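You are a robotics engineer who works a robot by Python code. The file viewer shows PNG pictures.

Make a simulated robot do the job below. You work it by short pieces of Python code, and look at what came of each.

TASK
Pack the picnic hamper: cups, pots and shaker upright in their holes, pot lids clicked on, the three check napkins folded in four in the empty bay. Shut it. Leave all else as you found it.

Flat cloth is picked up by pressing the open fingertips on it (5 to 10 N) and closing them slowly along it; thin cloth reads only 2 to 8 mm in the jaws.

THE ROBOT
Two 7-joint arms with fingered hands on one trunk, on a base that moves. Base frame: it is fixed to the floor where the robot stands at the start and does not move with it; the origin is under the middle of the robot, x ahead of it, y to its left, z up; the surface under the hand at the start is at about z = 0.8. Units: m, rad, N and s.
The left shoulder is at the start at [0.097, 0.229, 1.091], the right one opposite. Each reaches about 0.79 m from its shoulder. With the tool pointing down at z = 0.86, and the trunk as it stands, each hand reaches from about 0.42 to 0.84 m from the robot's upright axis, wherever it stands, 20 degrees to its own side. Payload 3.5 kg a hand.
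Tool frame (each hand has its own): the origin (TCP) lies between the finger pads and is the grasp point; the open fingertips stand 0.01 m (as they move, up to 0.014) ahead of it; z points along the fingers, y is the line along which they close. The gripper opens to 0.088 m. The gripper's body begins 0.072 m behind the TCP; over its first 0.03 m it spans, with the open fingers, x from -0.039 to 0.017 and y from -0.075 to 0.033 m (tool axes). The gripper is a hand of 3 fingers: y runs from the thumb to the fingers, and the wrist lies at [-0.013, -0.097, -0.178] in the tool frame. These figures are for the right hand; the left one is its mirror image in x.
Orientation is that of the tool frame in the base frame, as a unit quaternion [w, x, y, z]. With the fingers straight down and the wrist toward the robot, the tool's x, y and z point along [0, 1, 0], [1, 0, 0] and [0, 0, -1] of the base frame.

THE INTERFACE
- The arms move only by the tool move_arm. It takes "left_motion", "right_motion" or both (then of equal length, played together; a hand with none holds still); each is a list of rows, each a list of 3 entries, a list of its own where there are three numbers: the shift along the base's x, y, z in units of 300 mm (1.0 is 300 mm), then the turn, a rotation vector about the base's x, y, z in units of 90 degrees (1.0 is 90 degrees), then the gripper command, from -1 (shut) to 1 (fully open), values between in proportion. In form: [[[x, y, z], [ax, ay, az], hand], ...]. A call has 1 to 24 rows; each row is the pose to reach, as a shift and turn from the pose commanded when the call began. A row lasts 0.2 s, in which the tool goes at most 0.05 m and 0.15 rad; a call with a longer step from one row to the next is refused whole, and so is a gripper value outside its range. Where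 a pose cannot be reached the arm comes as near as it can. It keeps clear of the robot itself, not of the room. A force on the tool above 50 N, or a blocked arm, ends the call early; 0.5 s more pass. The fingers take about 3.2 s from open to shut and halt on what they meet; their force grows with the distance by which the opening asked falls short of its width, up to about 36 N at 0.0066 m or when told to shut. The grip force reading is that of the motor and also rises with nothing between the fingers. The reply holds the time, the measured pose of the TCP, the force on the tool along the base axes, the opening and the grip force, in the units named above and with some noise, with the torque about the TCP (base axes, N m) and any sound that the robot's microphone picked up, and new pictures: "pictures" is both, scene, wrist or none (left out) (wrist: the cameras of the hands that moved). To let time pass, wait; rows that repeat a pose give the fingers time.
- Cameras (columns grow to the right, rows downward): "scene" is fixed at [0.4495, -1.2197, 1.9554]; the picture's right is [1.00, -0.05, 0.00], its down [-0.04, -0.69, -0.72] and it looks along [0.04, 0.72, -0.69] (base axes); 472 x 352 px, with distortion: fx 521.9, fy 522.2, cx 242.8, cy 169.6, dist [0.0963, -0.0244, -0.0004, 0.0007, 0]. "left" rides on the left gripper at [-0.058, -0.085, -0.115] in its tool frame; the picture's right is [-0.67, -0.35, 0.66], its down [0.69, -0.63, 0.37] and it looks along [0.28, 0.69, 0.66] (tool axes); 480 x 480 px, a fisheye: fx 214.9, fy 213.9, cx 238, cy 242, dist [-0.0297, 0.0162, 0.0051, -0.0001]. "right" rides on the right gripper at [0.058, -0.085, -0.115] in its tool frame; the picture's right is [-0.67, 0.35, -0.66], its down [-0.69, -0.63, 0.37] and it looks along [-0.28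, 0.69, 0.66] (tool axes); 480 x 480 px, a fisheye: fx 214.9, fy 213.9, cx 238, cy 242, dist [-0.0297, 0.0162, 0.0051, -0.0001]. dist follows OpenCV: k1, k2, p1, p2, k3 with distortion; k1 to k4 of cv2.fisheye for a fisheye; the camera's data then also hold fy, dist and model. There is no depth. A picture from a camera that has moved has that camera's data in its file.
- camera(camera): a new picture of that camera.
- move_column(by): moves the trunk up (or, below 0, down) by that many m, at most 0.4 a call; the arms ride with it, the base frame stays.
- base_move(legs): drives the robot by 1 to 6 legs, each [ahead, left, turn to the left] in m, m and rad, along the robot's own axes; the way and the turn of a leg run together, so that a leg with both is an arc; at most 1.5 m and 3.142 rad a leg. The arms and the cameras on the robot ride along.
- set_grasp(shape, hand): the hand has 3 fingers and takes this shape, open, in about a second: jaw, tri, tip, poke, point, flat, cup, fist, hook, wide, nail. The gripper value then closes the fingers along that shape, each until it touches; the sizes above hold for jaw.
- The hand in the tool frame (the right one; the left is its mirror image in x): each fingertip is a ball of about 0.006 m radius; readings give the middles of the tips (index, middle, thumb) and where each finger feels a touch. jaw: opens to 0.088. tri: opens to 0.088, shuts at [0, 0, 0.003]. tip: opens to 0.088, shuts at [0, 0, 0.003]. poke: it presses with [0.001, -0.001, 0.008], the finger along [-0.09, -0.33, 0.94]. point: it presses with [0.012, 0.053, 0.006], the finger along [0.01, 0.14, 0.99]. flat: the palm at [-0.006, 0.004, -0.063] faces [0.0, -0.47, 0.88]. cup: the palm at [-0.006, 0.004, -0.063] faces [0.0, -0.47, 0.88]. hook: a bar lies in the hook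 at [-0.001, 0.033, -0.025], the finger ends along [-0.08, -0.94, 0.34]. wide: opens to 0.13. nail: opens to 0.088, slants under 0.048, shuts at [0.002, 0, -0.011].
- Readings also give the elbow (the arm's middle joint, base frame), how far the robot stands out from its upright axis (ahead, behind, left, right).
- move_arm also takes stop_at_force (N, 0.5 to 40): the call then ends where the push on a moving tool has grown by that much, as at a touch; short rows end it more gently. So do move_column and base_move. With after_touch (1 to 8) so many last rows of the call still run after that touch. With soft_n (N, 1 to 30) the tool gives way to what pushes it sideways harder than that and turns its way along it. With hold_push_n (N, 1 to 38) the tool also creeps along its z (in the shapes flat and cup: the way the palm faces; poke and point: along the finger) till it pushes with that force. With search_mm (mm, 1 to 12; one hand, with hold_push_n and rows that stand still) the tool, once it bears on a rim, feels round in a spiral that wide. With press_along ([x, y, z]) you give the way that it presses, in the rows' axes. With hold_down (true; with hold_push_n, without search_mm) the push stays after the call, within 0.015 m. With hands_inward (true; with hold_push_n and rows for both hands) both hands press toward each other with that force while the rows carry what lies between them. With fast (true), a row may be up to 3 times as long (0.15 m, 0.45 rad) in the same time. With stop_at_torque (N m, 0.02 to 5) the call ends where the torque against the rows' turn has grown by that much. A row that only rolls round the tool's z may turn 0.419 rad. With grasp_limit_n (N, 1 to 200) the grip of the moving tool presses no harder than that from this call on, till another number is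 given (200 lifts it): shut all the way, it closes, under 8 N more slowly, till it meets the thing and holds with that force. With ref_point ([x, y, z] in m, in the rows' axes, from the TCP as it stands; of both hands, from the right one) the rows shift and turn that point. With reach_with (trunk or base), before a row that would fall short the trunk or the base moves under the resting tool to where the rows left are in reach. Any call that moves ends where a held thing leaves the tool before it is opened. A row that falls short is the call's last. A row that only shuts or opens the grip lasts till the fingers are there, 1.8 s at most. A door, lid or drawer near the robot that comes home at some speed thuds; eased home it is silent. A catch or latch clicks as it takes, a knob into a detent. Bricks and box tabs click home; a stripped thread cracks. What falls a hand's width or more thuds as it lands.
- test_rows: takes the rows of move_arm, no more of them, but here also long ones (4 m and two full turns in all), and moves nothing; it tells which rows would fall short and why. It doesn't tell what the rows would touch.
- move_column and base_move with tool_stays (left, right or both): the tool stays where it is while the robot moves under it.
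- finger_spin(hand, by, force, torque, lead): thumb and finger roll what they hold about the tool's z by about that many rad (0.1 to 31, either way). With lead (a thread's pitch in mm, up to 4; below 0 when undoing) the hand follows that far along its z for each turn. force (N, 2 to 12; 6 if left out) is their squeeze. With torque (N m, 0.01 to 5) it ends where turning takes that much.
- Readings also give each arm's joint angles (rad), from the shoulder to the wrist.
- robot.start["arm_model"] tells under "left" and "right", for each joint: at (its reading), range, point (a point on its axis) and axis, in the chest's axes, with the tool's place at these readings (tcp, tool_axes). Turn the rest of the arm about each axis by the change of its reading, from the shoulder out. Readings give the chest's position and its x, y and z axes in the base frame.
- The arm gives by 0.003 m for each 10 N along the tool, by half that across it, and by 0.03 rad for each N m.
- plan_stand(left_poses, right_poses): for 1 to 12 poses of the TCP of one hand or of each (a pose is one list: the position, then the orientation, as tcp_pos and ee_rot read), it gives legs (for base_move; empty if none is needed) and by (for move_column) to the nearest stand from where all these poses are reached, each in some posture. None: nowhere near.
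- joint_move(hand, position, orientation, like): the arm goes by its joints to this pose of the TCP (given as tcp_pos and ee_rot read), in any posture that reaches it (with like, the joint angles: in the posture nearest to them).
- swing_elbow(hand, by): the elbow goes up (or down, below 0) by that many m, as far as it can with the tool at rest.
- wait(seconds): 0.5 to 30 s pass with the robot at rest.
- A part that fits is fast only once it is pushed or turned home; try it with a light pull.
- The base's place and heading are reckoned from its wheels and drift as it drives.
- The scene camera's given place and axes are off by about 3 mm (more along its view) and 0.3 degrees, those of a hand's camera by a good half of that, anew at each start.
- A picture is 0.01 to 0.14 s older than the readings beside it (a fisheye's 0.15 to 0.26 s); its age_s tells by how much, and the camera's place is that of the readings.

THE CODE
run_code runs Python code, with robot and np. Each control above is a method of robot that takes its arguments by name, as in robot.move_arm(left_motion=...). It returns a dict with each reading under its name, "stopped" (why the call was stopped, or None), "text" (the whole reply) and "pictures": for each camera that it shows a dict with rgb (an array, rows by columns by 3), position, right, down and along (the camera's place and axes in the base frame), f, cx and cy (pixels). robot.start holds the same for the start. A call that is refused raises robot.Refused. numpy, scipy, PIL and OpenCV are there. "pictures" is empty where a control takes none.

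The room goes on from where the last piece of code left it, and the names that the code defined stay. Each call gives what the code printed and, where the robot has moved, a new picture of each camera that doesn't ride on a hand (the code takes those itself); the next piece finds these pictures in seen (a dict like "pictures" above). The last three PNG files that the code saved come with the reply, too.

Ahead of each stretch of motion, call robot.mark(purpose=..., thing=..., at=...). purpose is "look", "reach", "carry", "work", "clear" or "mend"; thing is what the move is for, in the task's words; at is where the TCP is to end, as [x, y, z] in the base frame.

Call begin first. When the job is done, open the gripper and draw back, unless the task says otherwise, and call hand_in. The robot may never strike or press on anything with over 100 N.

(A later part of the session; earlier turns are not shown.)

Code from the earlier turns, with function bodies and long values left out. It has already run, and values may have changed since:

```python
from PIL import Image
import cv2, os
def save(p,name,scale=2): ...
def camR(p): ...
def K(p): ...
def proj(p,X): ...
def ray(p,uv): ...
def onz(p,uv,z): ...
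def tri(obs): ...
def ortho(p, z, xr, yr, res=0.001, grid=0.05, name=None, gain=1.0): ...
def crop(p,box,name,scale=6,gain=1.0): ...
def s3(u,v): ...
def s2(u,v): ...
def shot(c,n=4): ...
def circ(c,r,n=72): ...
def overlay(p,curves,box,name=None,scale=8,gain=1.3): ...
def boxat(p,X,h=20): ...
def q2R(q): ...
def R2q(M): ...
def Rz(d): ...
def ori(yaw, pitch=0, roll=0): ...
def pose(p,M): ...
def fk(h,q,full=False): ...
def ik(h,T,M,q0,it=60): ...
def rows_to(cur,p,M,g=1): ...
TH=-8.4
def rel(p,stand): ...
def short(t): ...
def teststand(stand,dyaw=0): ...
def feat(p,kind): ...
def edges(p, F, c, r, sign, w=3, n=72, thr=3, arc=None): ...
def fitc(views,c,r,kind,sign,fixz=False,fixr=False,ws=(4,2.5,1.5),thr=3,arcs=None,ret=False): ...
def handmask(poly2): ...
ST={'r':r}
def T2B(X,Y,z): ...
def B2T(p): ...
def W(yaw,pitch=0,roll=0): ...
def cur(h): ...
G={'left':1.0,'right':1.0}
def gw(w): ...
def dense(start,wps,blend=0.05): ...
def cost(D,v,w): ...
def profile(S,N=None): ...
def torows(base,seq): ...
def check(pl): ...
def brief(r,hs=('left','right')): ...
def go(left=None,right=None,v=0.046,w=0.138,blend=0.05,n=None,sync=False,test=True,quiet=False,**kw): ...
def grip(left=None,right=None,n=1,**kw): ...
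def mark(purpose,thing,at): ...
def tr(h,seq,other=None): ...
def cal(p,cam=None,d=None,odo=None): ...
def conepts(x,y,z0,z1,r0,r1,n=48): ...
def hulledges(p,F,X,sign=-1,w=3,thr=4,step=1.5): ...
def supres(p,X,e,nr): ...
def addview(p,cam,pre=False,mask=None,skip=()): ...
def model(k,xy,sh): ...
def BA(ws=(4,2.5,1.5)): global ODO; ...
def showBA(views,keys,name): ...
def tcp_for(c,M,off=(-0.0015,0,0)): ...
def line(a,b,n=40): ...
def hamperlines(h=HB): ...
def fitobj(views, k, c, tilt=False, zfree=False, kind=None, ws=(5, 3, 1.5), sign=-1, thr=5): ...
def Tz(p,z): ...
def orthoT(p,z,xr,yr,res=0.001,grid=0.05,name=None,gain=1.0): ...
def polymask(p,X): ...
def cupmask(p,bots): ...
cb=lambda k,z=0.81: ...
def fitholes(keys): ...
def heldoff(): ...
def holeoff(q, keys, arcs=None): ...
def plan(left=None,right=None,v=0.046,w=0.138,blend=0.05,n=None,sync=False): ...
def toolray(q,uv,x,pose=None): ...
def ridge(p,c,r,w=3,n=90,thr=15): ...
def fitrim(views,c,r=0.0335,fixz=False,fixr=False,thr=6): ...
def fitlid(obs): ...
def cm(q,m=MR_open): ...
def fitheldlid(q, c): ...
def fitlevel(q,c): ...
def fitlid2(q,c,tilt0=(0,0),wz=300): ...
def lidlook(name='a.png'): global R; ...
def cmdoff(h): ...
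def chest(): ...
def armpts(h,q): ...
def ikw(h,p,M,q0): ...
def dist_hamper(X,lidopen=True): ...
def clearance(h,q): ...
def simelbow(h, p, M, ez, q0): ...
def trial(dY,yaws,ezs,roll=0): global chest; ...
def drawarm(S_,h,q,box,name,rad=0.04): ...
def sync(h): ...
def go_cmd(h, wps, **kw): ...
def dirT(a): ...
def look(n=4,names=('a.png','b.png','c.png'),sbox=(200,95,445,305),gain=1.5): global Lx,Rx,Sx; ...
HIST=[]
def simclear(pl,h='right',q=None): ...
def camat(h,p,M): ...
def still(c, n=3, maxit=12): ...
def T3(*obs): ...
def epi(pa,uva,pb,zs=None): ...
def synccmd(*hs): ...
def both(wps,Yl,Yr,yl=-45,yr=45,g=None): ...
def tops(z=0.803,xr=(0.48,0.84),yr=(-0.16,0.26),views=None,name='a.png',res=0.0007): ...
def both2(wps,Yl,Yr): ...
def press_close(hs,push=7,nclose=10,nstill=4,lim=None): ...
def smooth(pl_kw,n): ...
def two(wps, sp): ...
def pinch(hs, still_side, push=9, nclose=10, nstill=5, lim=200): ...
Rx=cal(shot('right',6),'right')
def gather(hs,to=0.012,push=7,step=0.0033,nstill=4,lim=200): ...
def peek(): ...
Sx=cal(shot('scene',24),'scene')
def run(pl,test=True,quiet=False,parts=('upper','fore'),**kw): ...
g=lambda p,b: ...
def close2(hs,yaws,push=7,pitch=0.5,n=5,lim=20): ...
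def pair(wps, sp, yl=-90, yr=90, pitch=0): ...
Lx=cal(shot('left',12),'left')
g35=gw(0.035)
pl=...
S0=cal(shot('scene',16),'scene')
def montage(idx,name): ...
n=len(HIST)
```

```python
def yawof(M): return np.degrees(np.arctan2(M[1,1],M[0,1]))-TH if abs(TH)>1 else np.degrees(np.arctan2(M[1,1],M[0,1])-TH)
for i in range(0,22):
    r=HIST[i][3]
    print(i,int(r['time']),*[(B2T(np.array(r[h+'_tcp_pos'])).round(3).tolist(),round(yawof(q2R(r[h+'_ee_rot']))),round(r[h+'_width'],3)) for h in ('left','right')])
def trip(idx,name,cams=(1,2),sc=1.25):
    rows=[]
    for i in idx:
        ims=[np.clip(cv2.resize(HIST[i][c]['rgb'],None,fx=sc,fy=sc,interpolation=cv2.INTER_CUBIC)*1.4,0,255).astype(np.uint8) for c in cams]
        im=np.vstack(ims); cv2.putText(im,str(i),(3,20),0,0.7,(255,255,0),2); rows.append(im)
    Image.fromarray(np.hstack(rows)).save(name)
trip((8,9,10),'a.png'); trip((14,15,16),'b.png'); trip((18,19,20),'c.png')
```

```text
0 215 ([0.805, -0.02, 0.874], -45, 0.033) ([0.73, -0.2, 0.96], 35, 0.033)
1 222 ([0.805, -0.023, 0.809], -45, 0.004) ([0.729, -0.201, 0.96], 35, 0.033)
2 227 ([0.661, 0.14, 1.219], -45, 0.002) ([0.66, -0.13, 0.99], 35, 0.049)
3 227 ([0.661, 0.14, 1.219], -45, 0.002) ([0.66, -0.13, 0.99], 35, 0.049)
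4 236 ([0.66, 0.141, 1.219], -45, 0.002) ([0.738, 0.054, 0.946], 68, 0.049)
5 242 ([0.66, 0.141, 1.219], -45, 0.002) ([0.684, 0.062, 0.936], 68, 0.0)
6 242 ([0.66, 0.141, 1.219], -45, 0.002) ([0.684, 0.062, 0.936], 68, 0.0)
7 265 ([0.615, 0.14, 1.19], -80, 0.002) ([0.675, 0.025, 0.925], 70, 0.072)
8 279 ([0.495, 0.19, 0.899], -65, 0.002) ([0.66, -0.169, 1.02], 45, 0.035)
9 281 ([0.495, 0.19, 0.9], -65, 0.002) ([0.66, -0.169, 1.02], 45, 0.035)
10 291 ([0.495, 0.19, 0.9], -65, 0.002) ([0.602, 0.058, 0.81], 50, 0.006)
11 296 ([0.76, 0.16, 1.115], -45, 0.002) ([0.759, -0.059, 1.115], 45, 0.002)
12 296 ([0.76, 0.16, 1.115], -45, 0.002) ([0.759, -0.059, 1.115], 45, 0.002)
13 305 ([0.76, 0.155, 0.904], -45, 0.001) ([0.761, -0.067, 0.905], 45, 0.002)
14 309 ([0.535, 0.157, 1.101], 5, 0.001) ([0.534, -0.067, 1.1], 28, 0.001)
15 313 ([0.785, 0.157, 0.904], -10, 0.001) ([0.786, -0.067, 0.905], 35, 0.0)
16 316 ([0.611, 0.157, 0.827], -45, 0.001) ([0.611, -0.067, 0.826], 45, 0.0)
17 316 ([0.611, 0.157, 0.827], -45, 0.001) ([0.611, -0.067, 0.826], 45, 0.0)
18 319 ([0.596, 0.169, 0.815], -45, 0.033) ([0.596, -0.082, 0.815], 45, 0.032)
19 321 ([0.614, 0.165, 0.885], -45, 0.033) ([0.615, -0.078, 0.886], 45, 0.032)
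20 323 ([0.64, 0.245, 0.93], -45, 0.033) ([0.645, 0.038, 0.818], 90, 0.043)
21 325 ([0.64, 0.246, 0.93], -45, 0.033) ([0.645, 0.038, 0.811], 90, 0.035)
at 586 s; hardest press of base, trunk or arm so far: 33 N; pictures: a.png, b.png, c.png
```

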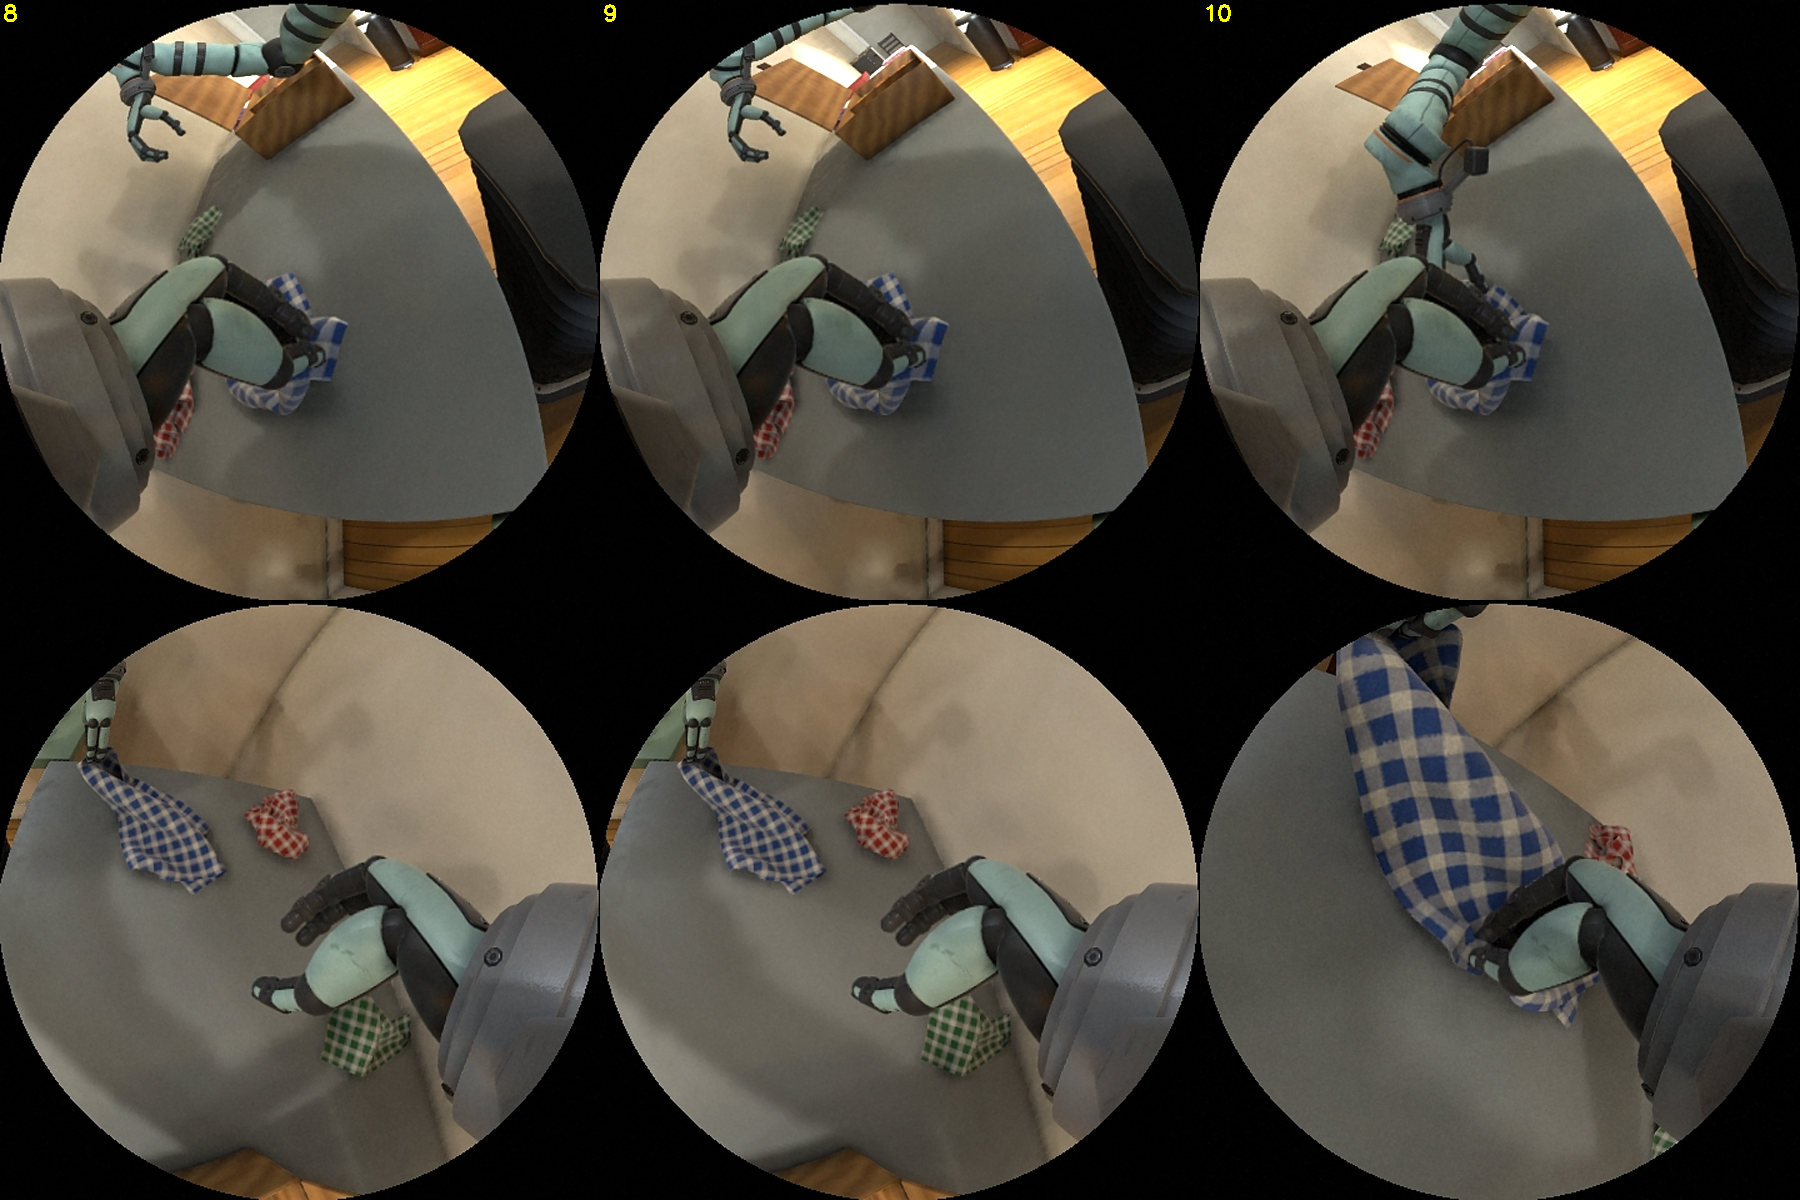

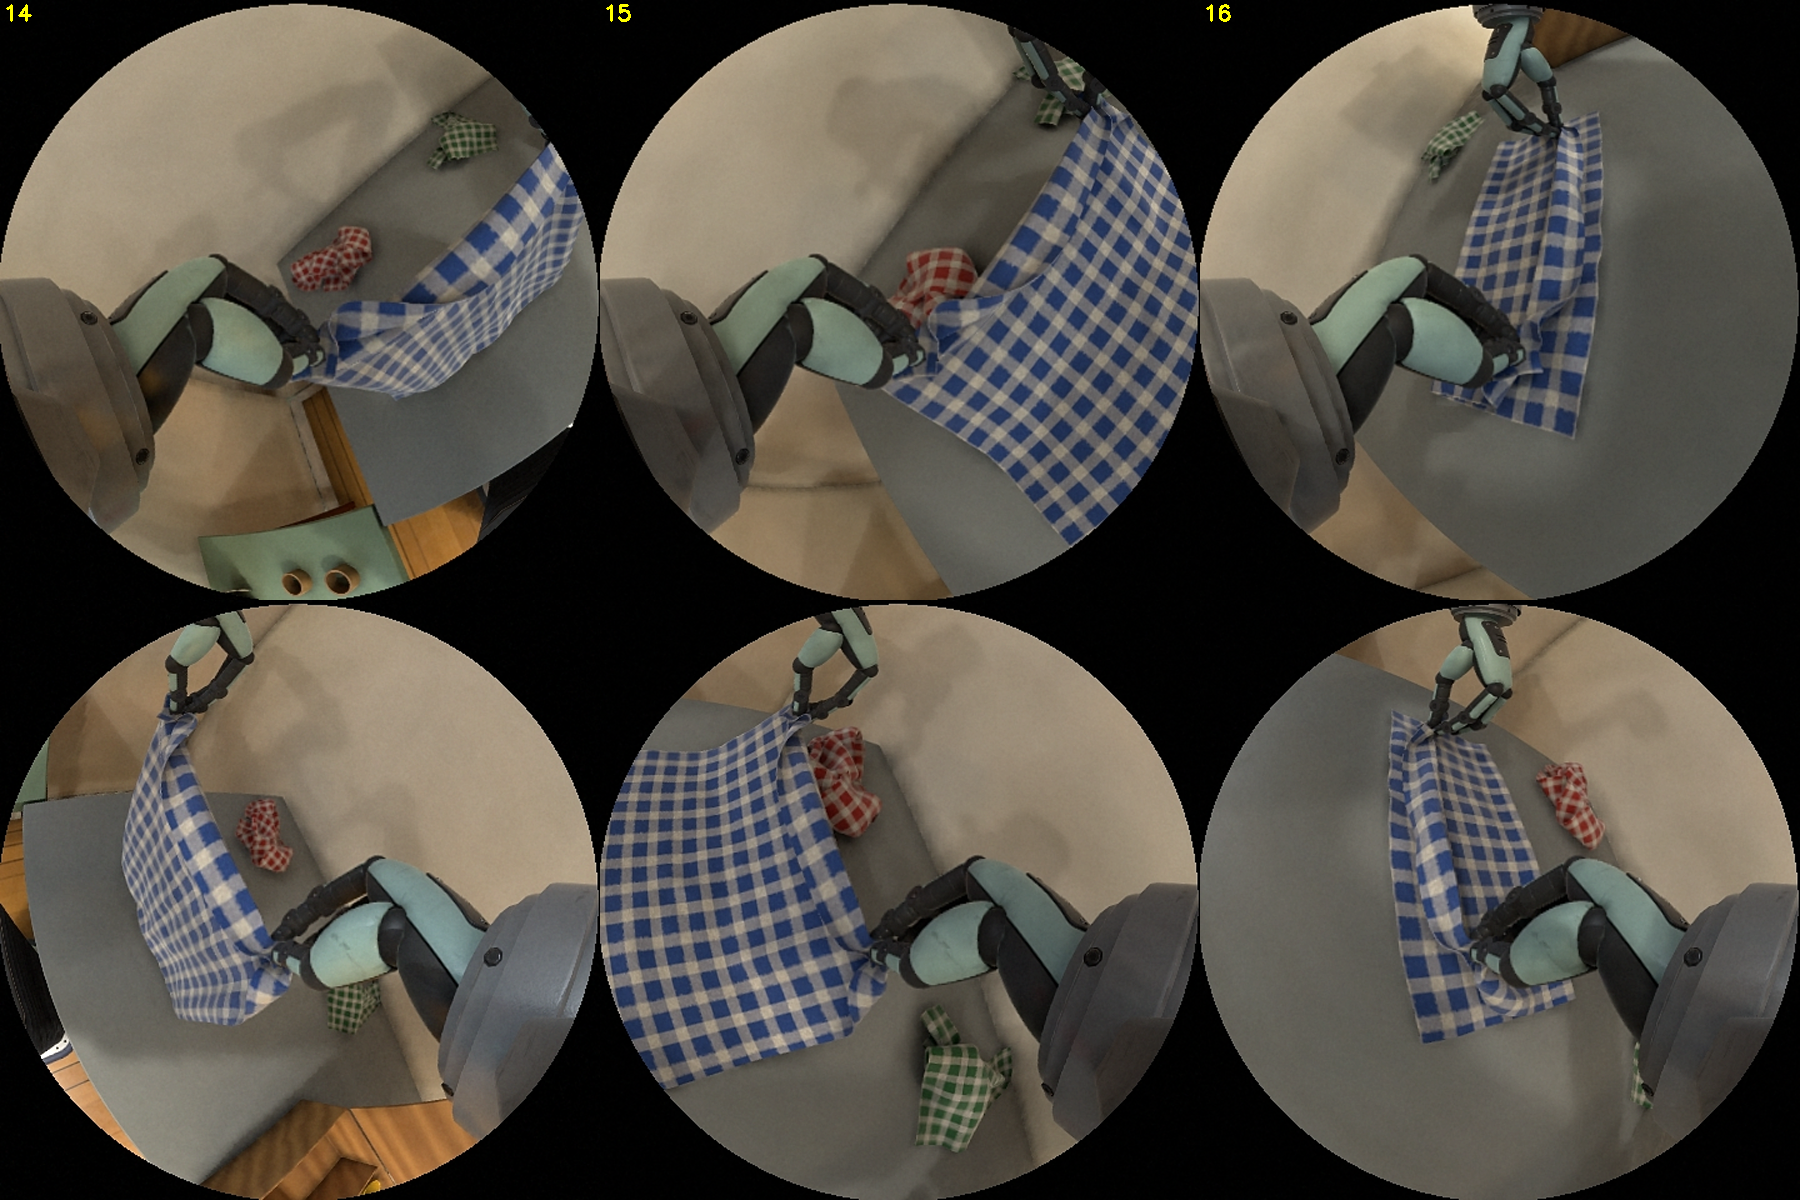

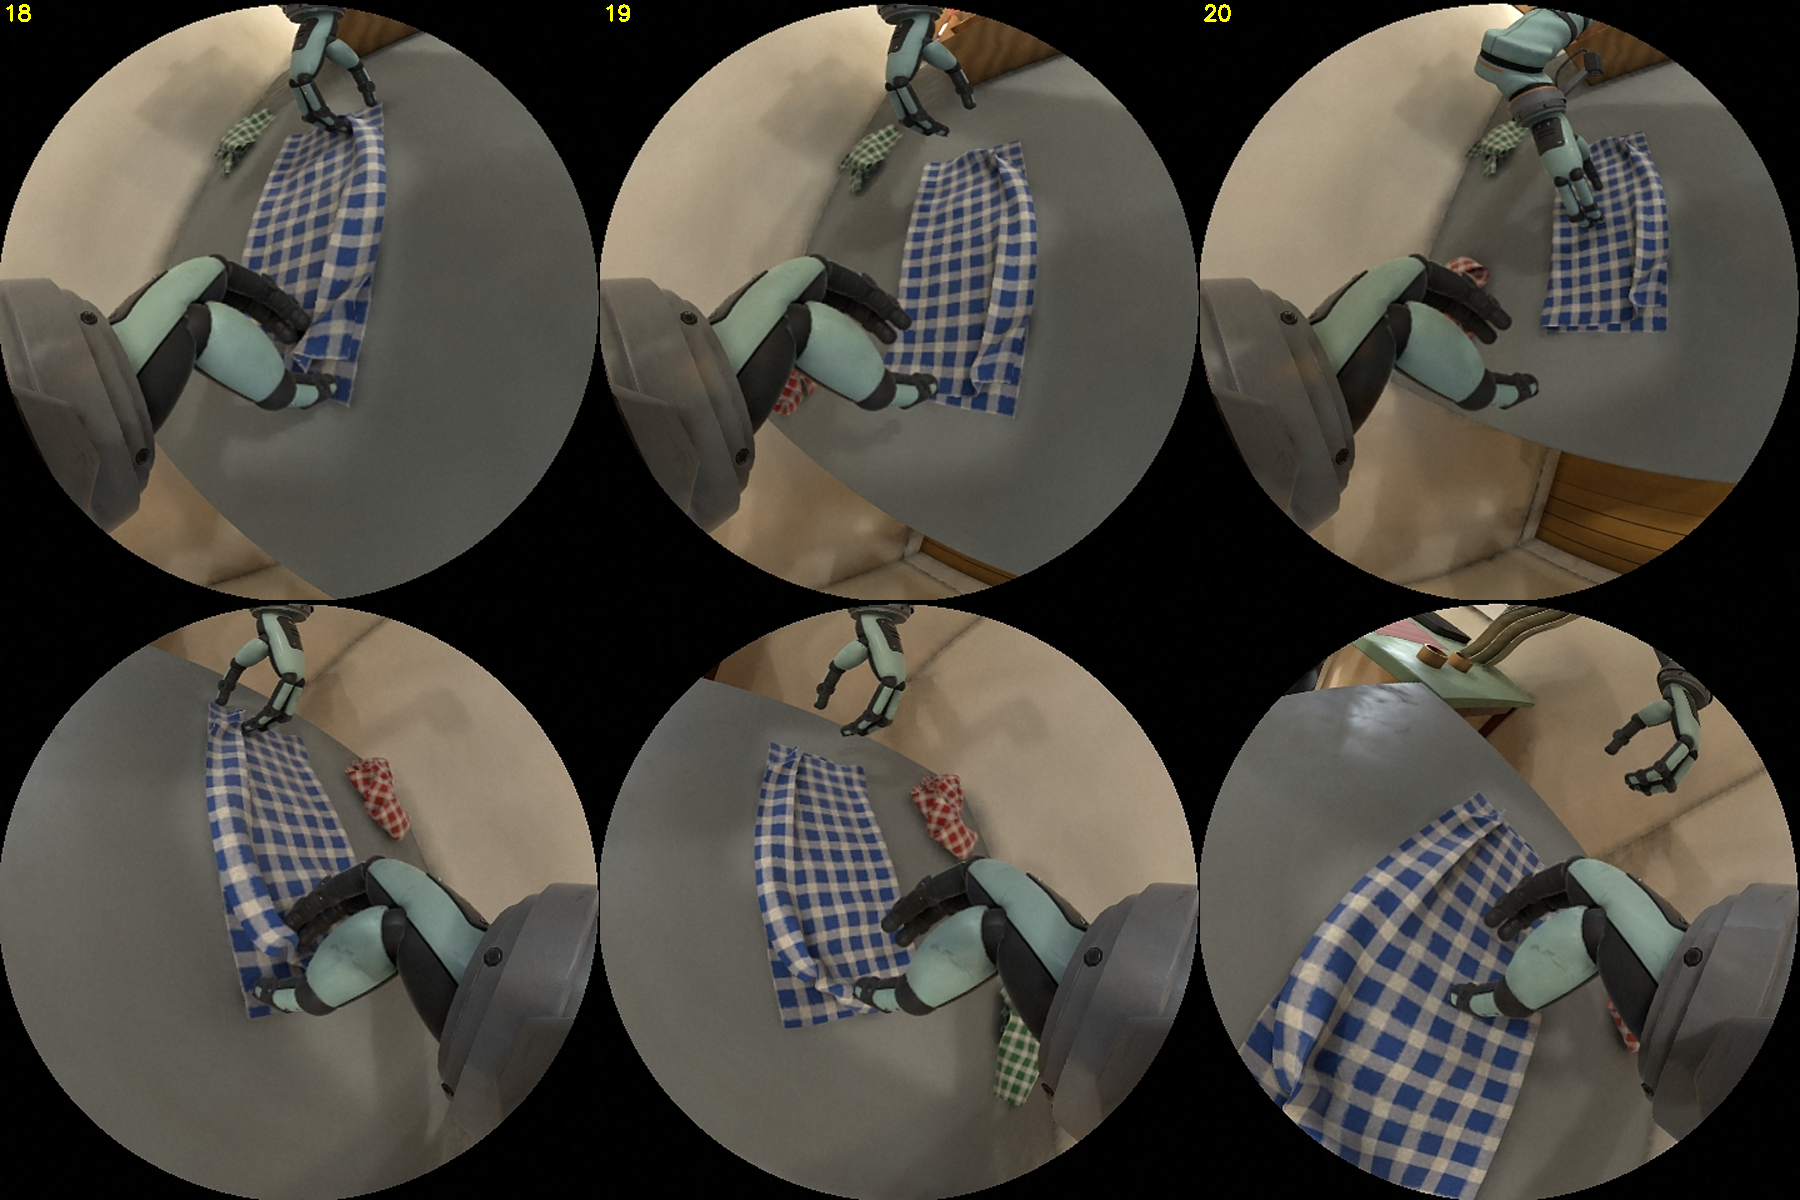

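```python
mark('reach','green napkin',T2B(0.84,-0.285,0.812))
pl=smooth(dict(left=[(T2B(0.78,-0.24,0.93),W(-20,1),g35),(T2B(0.836,-0.284,0.862),W(-8,1.5),g35)]),10)
print(check(pl),simclear(pl,'left'))
r=run(pl)
look(8,(None,'b.png',None))
orthoT(Lx,0.804,(0.76,1.06),(-0.40,-0.10),0.0003,0.02,'a.png',1.8);
```

```text
[] ((0.052, 'cam'), array([ 1.77,  0.64, -1.48,  1.1 ,  1.48, -1.07,  1.17]))
t=589.1 stopped=None
 left p=[ 0.7857 -0.4033  0.862 ] T=[ 0.8362 -0.2842  0.862 ] F=[0.3 0.6 0.8] w=0.0350 gf=0.1 elbowT=[ 0.52 -0.07  1.08] q=[ 1.77  0.66 -1.48  1.13  1.48 -1.08  1.18]
  left joints allow a turn about the tool's z of: [1.047, -1.047]
  hardest press of base, trunk or arm so far: 33 N
  stops so far: 1
at 589 s; hardest press of base, trunk or arm so far: 33 N; pictures: scene, b.png, a.png
```

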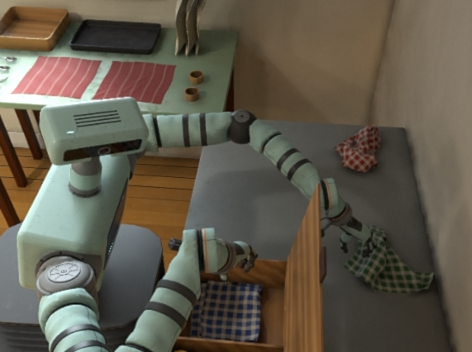

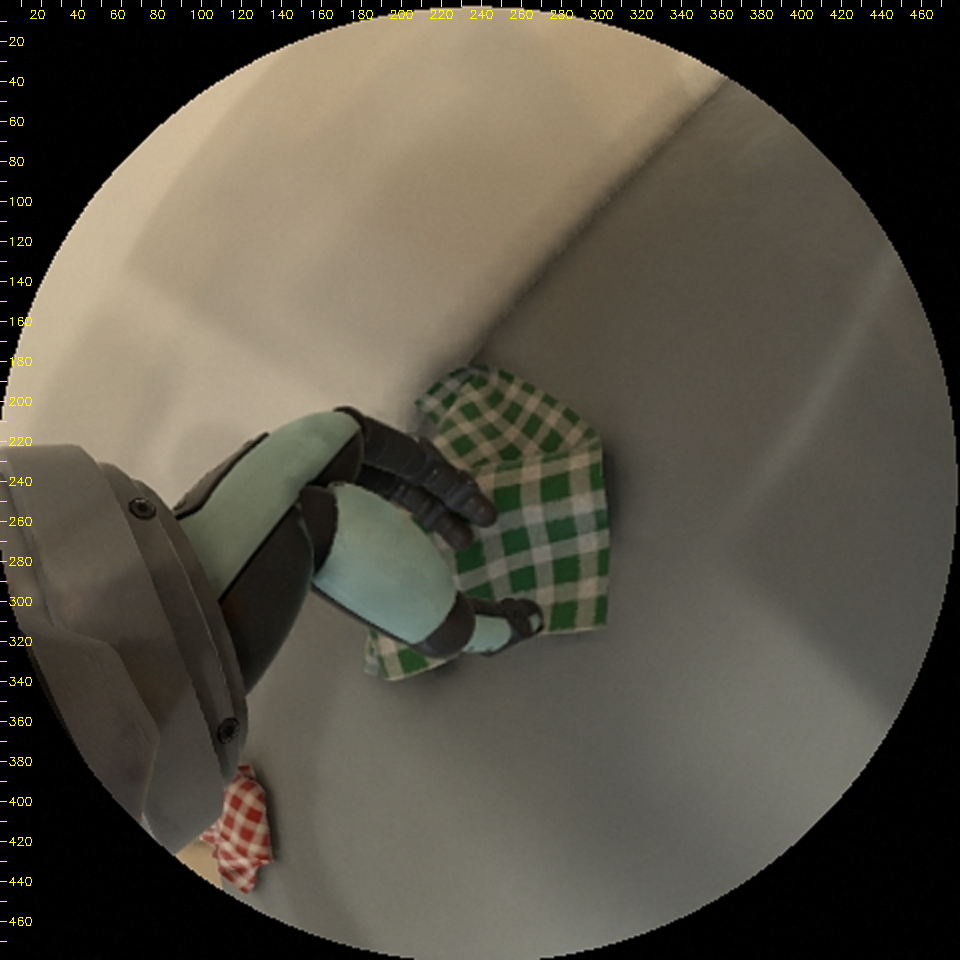

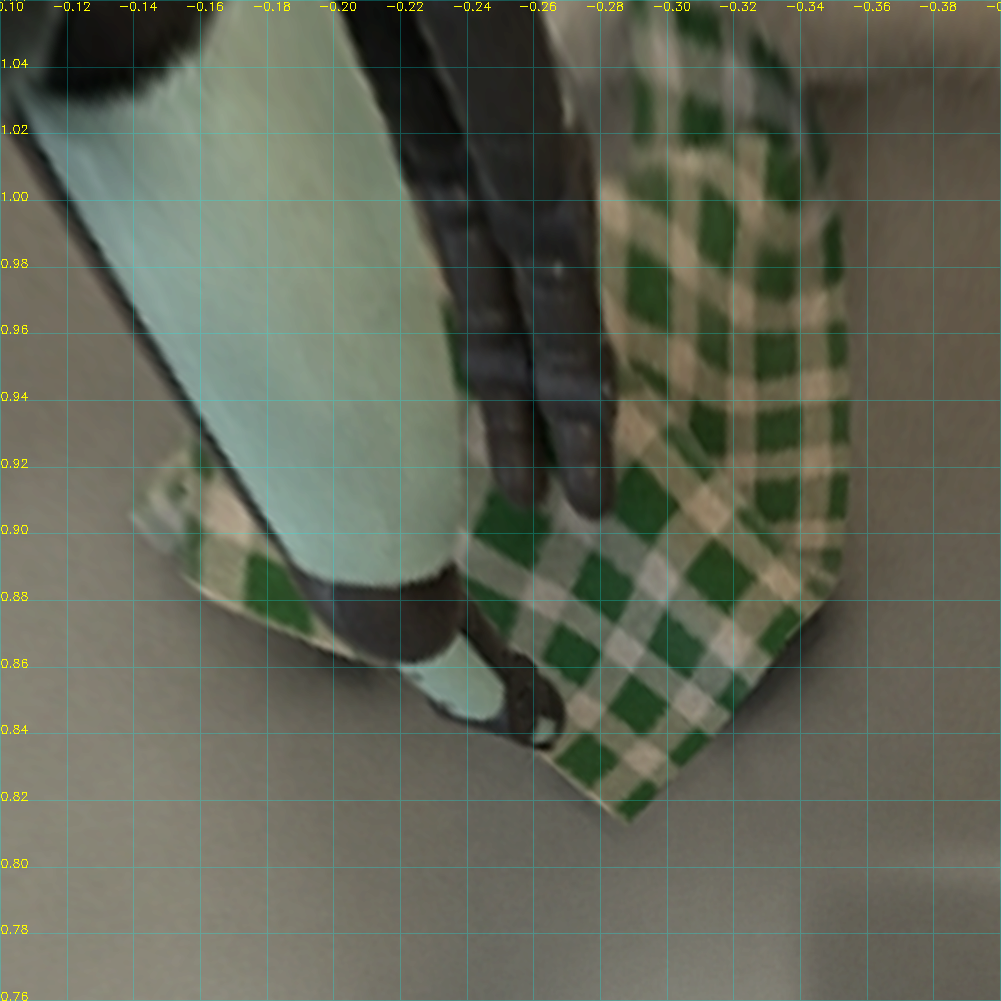

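```python
g37=gw(0.037)
mark('reach','green napkin',T2B(0.849,-0.286,0.811))
pl=smooth(dict(left=[(T2B(0.847,-0.286,0.84),W(-4,1.5),g37),(T2B(0.849,-0.286,0.814),W(-3,1.5),g37)]),5)
print(check(pl),simclear(pl,'left'))
run(pl,quiet=True)
mark('work','green napkin',T2B(0.849,-0.286,0.81))
r=press_close(('left',),push=7,nclose=10,nstill=4,lim=20)
look(4,(None,None,None)); crop(Lx,(160,160,360,360),'b.png',5,1.8);
```

```text
[] ((0.057, 'cam'), array([ 1.71,  0.54, -1.51,  0.96,  1.4 , -1.02,  1.23]))
t=597.2 stopped=None
 left p=[ 0.798  -0.4068  0.8086] T=[ 0.8489 -0.2859  0.8086] F=[0.3 1.8 6.6] w=0.0095 gf=20.0 elbowT=[ 0.52 -0.1   1.05] q=[ 1.7   0.54 -1.5   0.97  1.38 -1.02  1.24]
  left_mean force: [0.73, 0.29, 6.02]
  right_mean force: [0.51, 0.15, -0.56]
  left joints allow a turn about the tool's z of: [0.873, -0.698]
  hardest press of base, trunk or arm so far: 33 N
  stops so far: 1
left [[-0.0049, 0.0094, 0.0023], [0.0102, 0.0085, 0.002], [-0.0011, -0.0035, 0.0004]]
at 597 s; hardest press of base, trunk or arm so far: 33 N; pictures: scene, b.png
```

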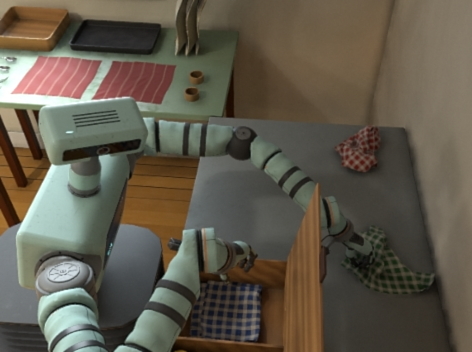

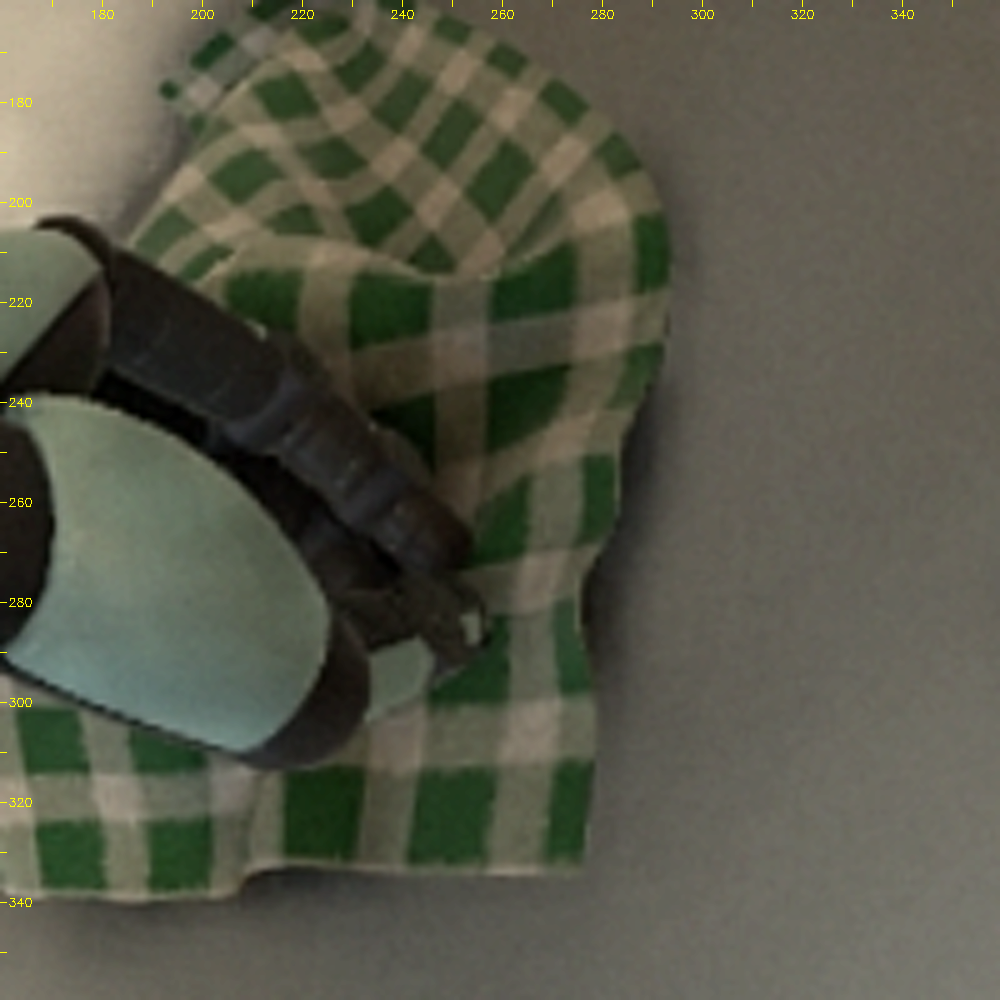

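```python
synccmd('left')
mark('carry','green napkin',T2B(0.845,-0.283,0.835))
pl=smooth(dict(left=[(T2B(0.846,-0.284,0.835),W(-3,0.5))]),4); r=run(pl)
look(4,(None,None,None)); crop(Lx,(160,160,360,360),'b.png',5,1.8);
```

```text
t=598.6 stopped=None
 left p=[ 0.7954 -0.4045  0.8348] T=[ 0.846  -0.284   0.8348] F=[0.  0.6 0.6] w=0.0066 gf=20.0 elbowT=[ 0.52 -0.09  1.06] q=[ 1.74  0.58 -1.47  1.01  1.44 -1.1   1.23]
  left joints allow a turn about the tool's z of: [0.873, -0.873]
  hardest press of base, trunk or arm so far: 33 N
  stops so far: 1
at 599 s; hardest press of base, trunk or arm so far: 33 N; pictures: scene, b.png
```

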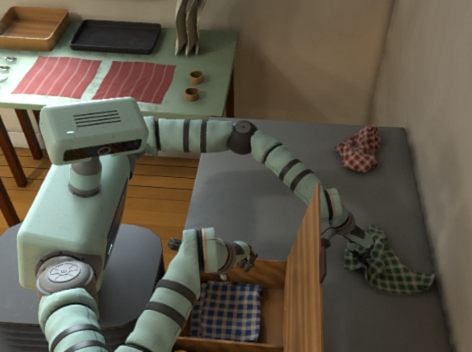

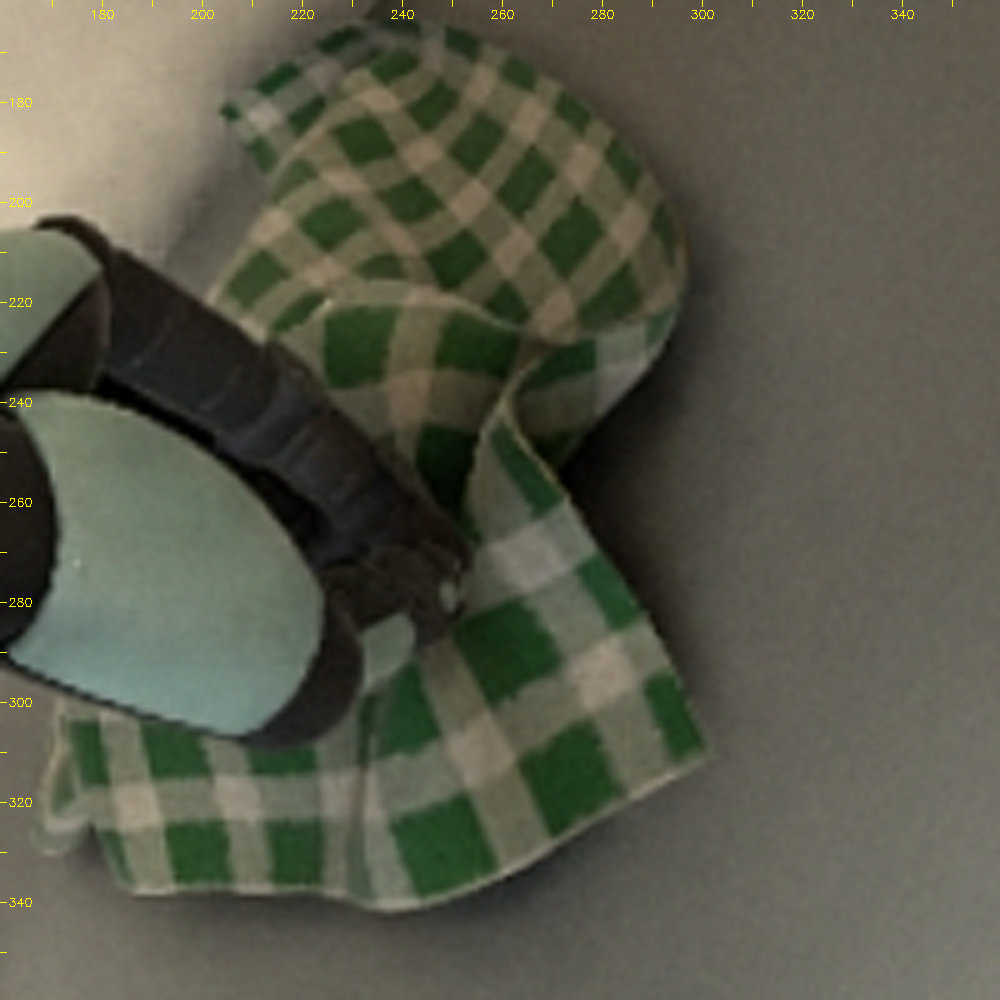

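```python
mark('carry','green napkin',T2B(0.64,0.17,0.89))
pl=smooth(dict(left=[(T2B(0.77,-0.24,0.885),W(-20)),(T2B(0.65,-0.22,0.895),W(-45))]),10)
print(check(pl),simclear(pl,'left'))
r=run(pl)
r=robot.base_move(legs=[[0,0.42,0]]); ST['r']=r; brief(r); print(B2T(np.r_[r['robot x, y, heading'][:2],0]),r['robot x, y, heading'])
still('scene'); look(6,('a.png','b.png','c.png'))
```

```text
[] ((0.055, 'cam'), array([ 1.65,  1.28, -1.35,  2.  ,  1.69, -0.95,  0.63]))
t=601.4 stopped=stopped in row 10 (left hand): the held thing left the tool; the commanded pose is now the measured one
 left p=[ 0.6107 -0.3117  0.8952] T=[ 0.6497 -0.2191  0.8952] F=[ 0.9 -0.3 -0.1] w=0.0018 gf=19.9 elbowT=[0.42 0.09 1.11] q=[ 1.65  1.29 -1.34  2.01  1.69 -0.96  0.64]
  left joints allow a turn about the tool's z of: [1.571, -2.443]
  hardest press of base, trunk or arm so far: 33 N
  stops so far: 1
  stopped in row 10 (left hand): the held thing left the tool; the commanded pose is now the measured one
t=604.1 stopped=None
 left p=[0.6659 0.0966 0.8954] T=[0.6446 0.1928 0.8954] F=[0.9 0.5 0.3] w=0.0000 gf=3.7 elbowT=[0.42 0.51 1.11] q=[ 1.65  1.29 -1.34  2.01  1.69 -0.96  0.64]
 right p=[ 0.5262 -0.1672  1.0392] T=[ 0.545  -0.0885  1.0392] F=[-0.5  0.1  0.5] w=0.0347 gf=0.1 elbowT=[ 0.38 -0.43  1.17] q=[ 1.84  1.52 -1.03  2.27  2.17 -1.31  0.79]
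  hardest press of base, trunk or arm so far: 33 N
  stops so far: 1
[0.11738899 0.04634572 0.        ] [0.1229, 0.0287, -0.136]
at 604 s; hardest press of base, trunk or arm so far: 33 N; pictures: scene, a.png, b.png, c.png
```

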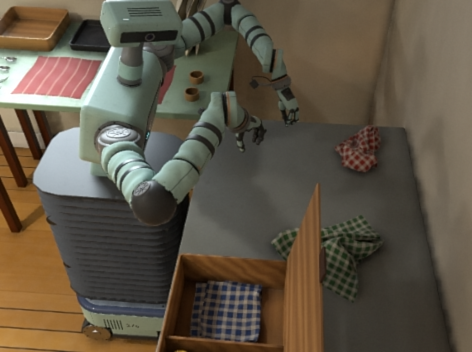

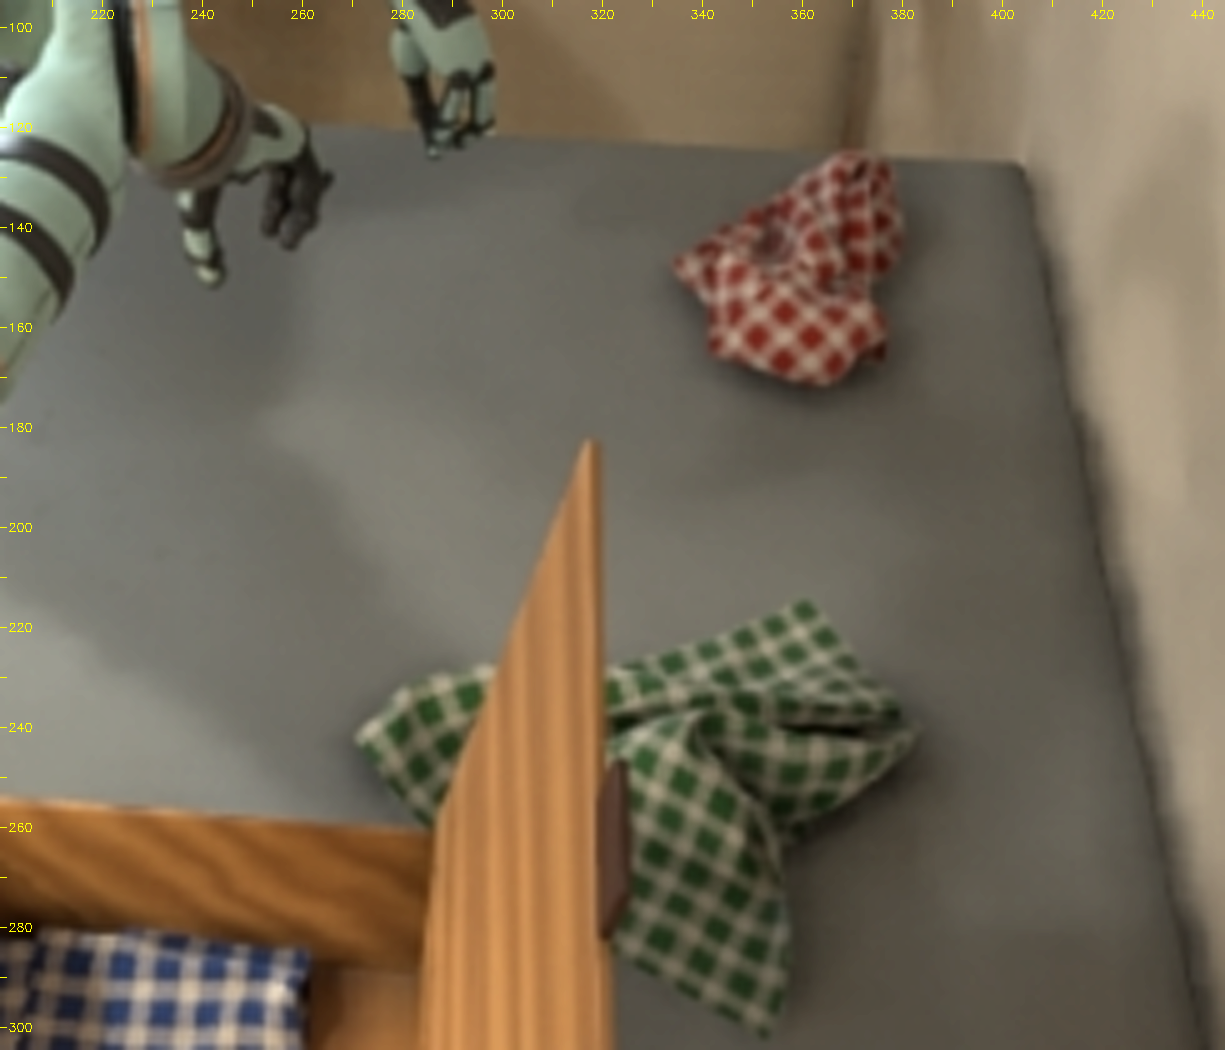

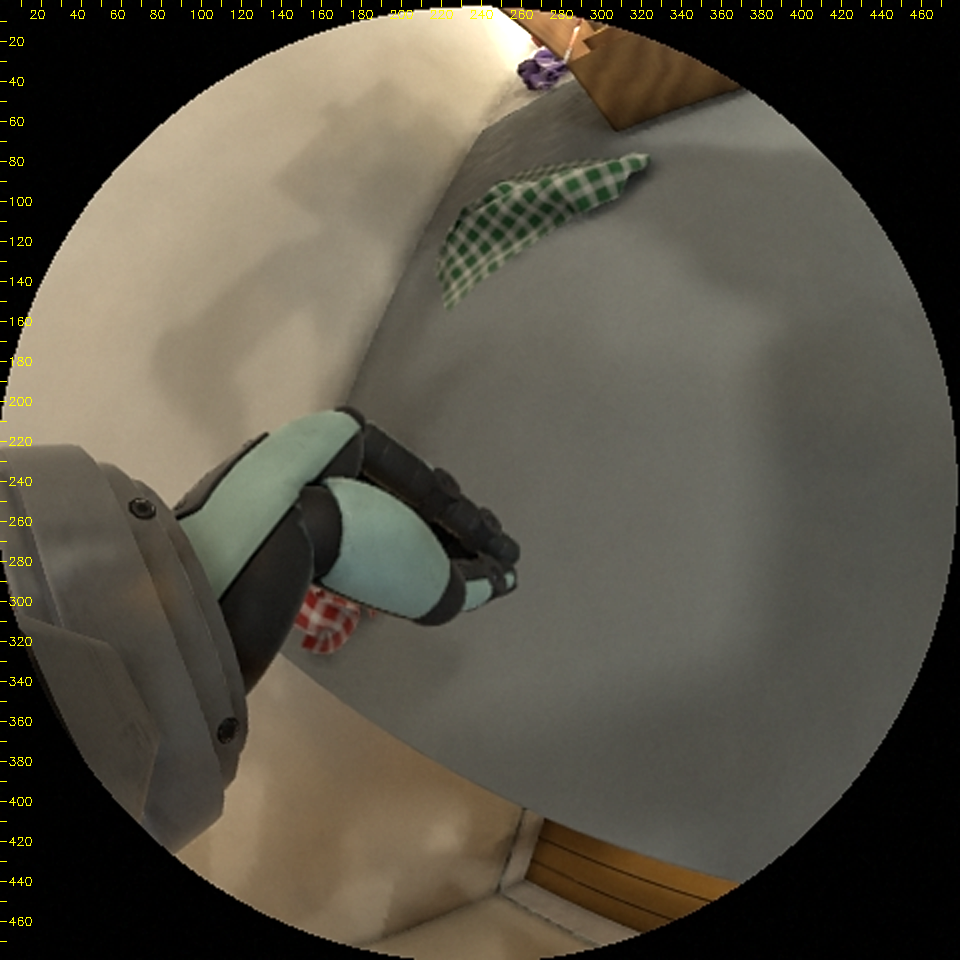

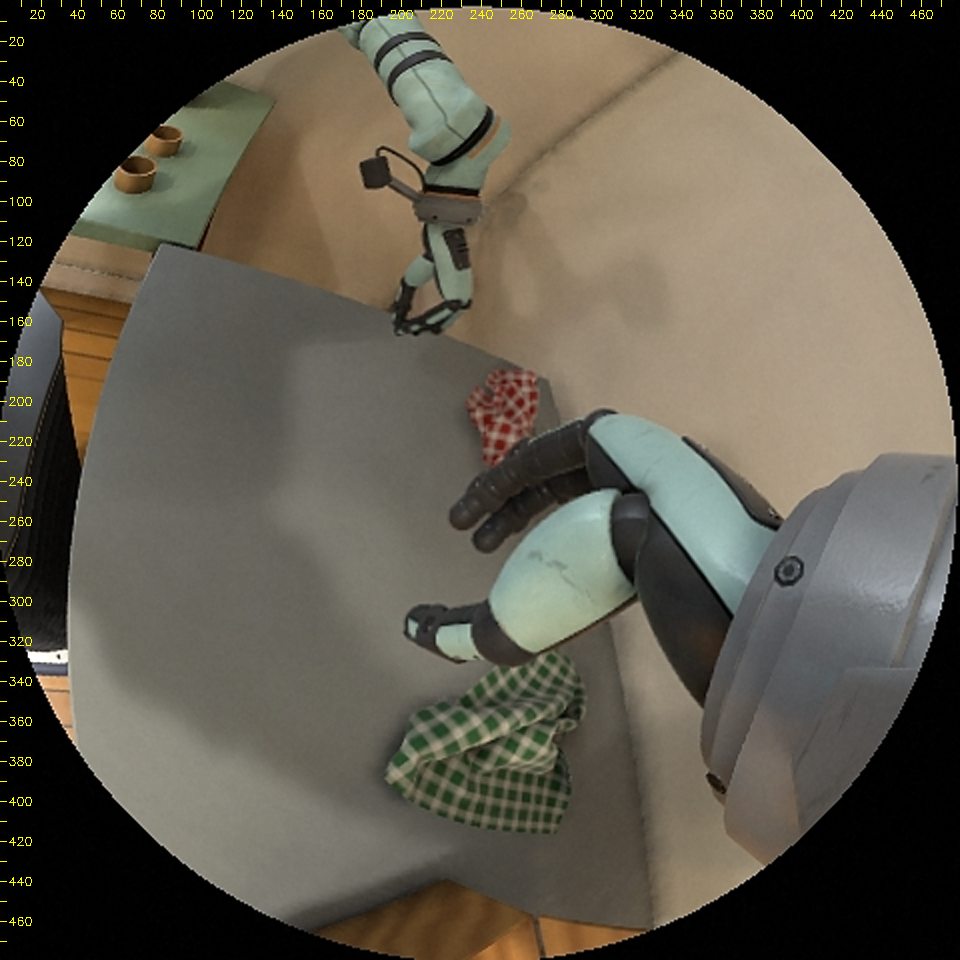

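```python
look(12,(None,None,None))
ims=[orthoT(q,0.806,(0.56,0.98),(-0.44,-0.06),0.0006,0.02,None,1.7) for q in (Sx,Rx,Lx)]
Image.fromarray(np.hstack(ims)).save('a.png')
crop(Rx,(180,310,310,430),'b.png',8,1.6); crop(Lx,(205,55,335,165),'c.png',8,1.6);
```

```text
at 604 s; hardest press of base, trunk or arm so far: 33 N; pictures: a.png, b.png, c.png
```

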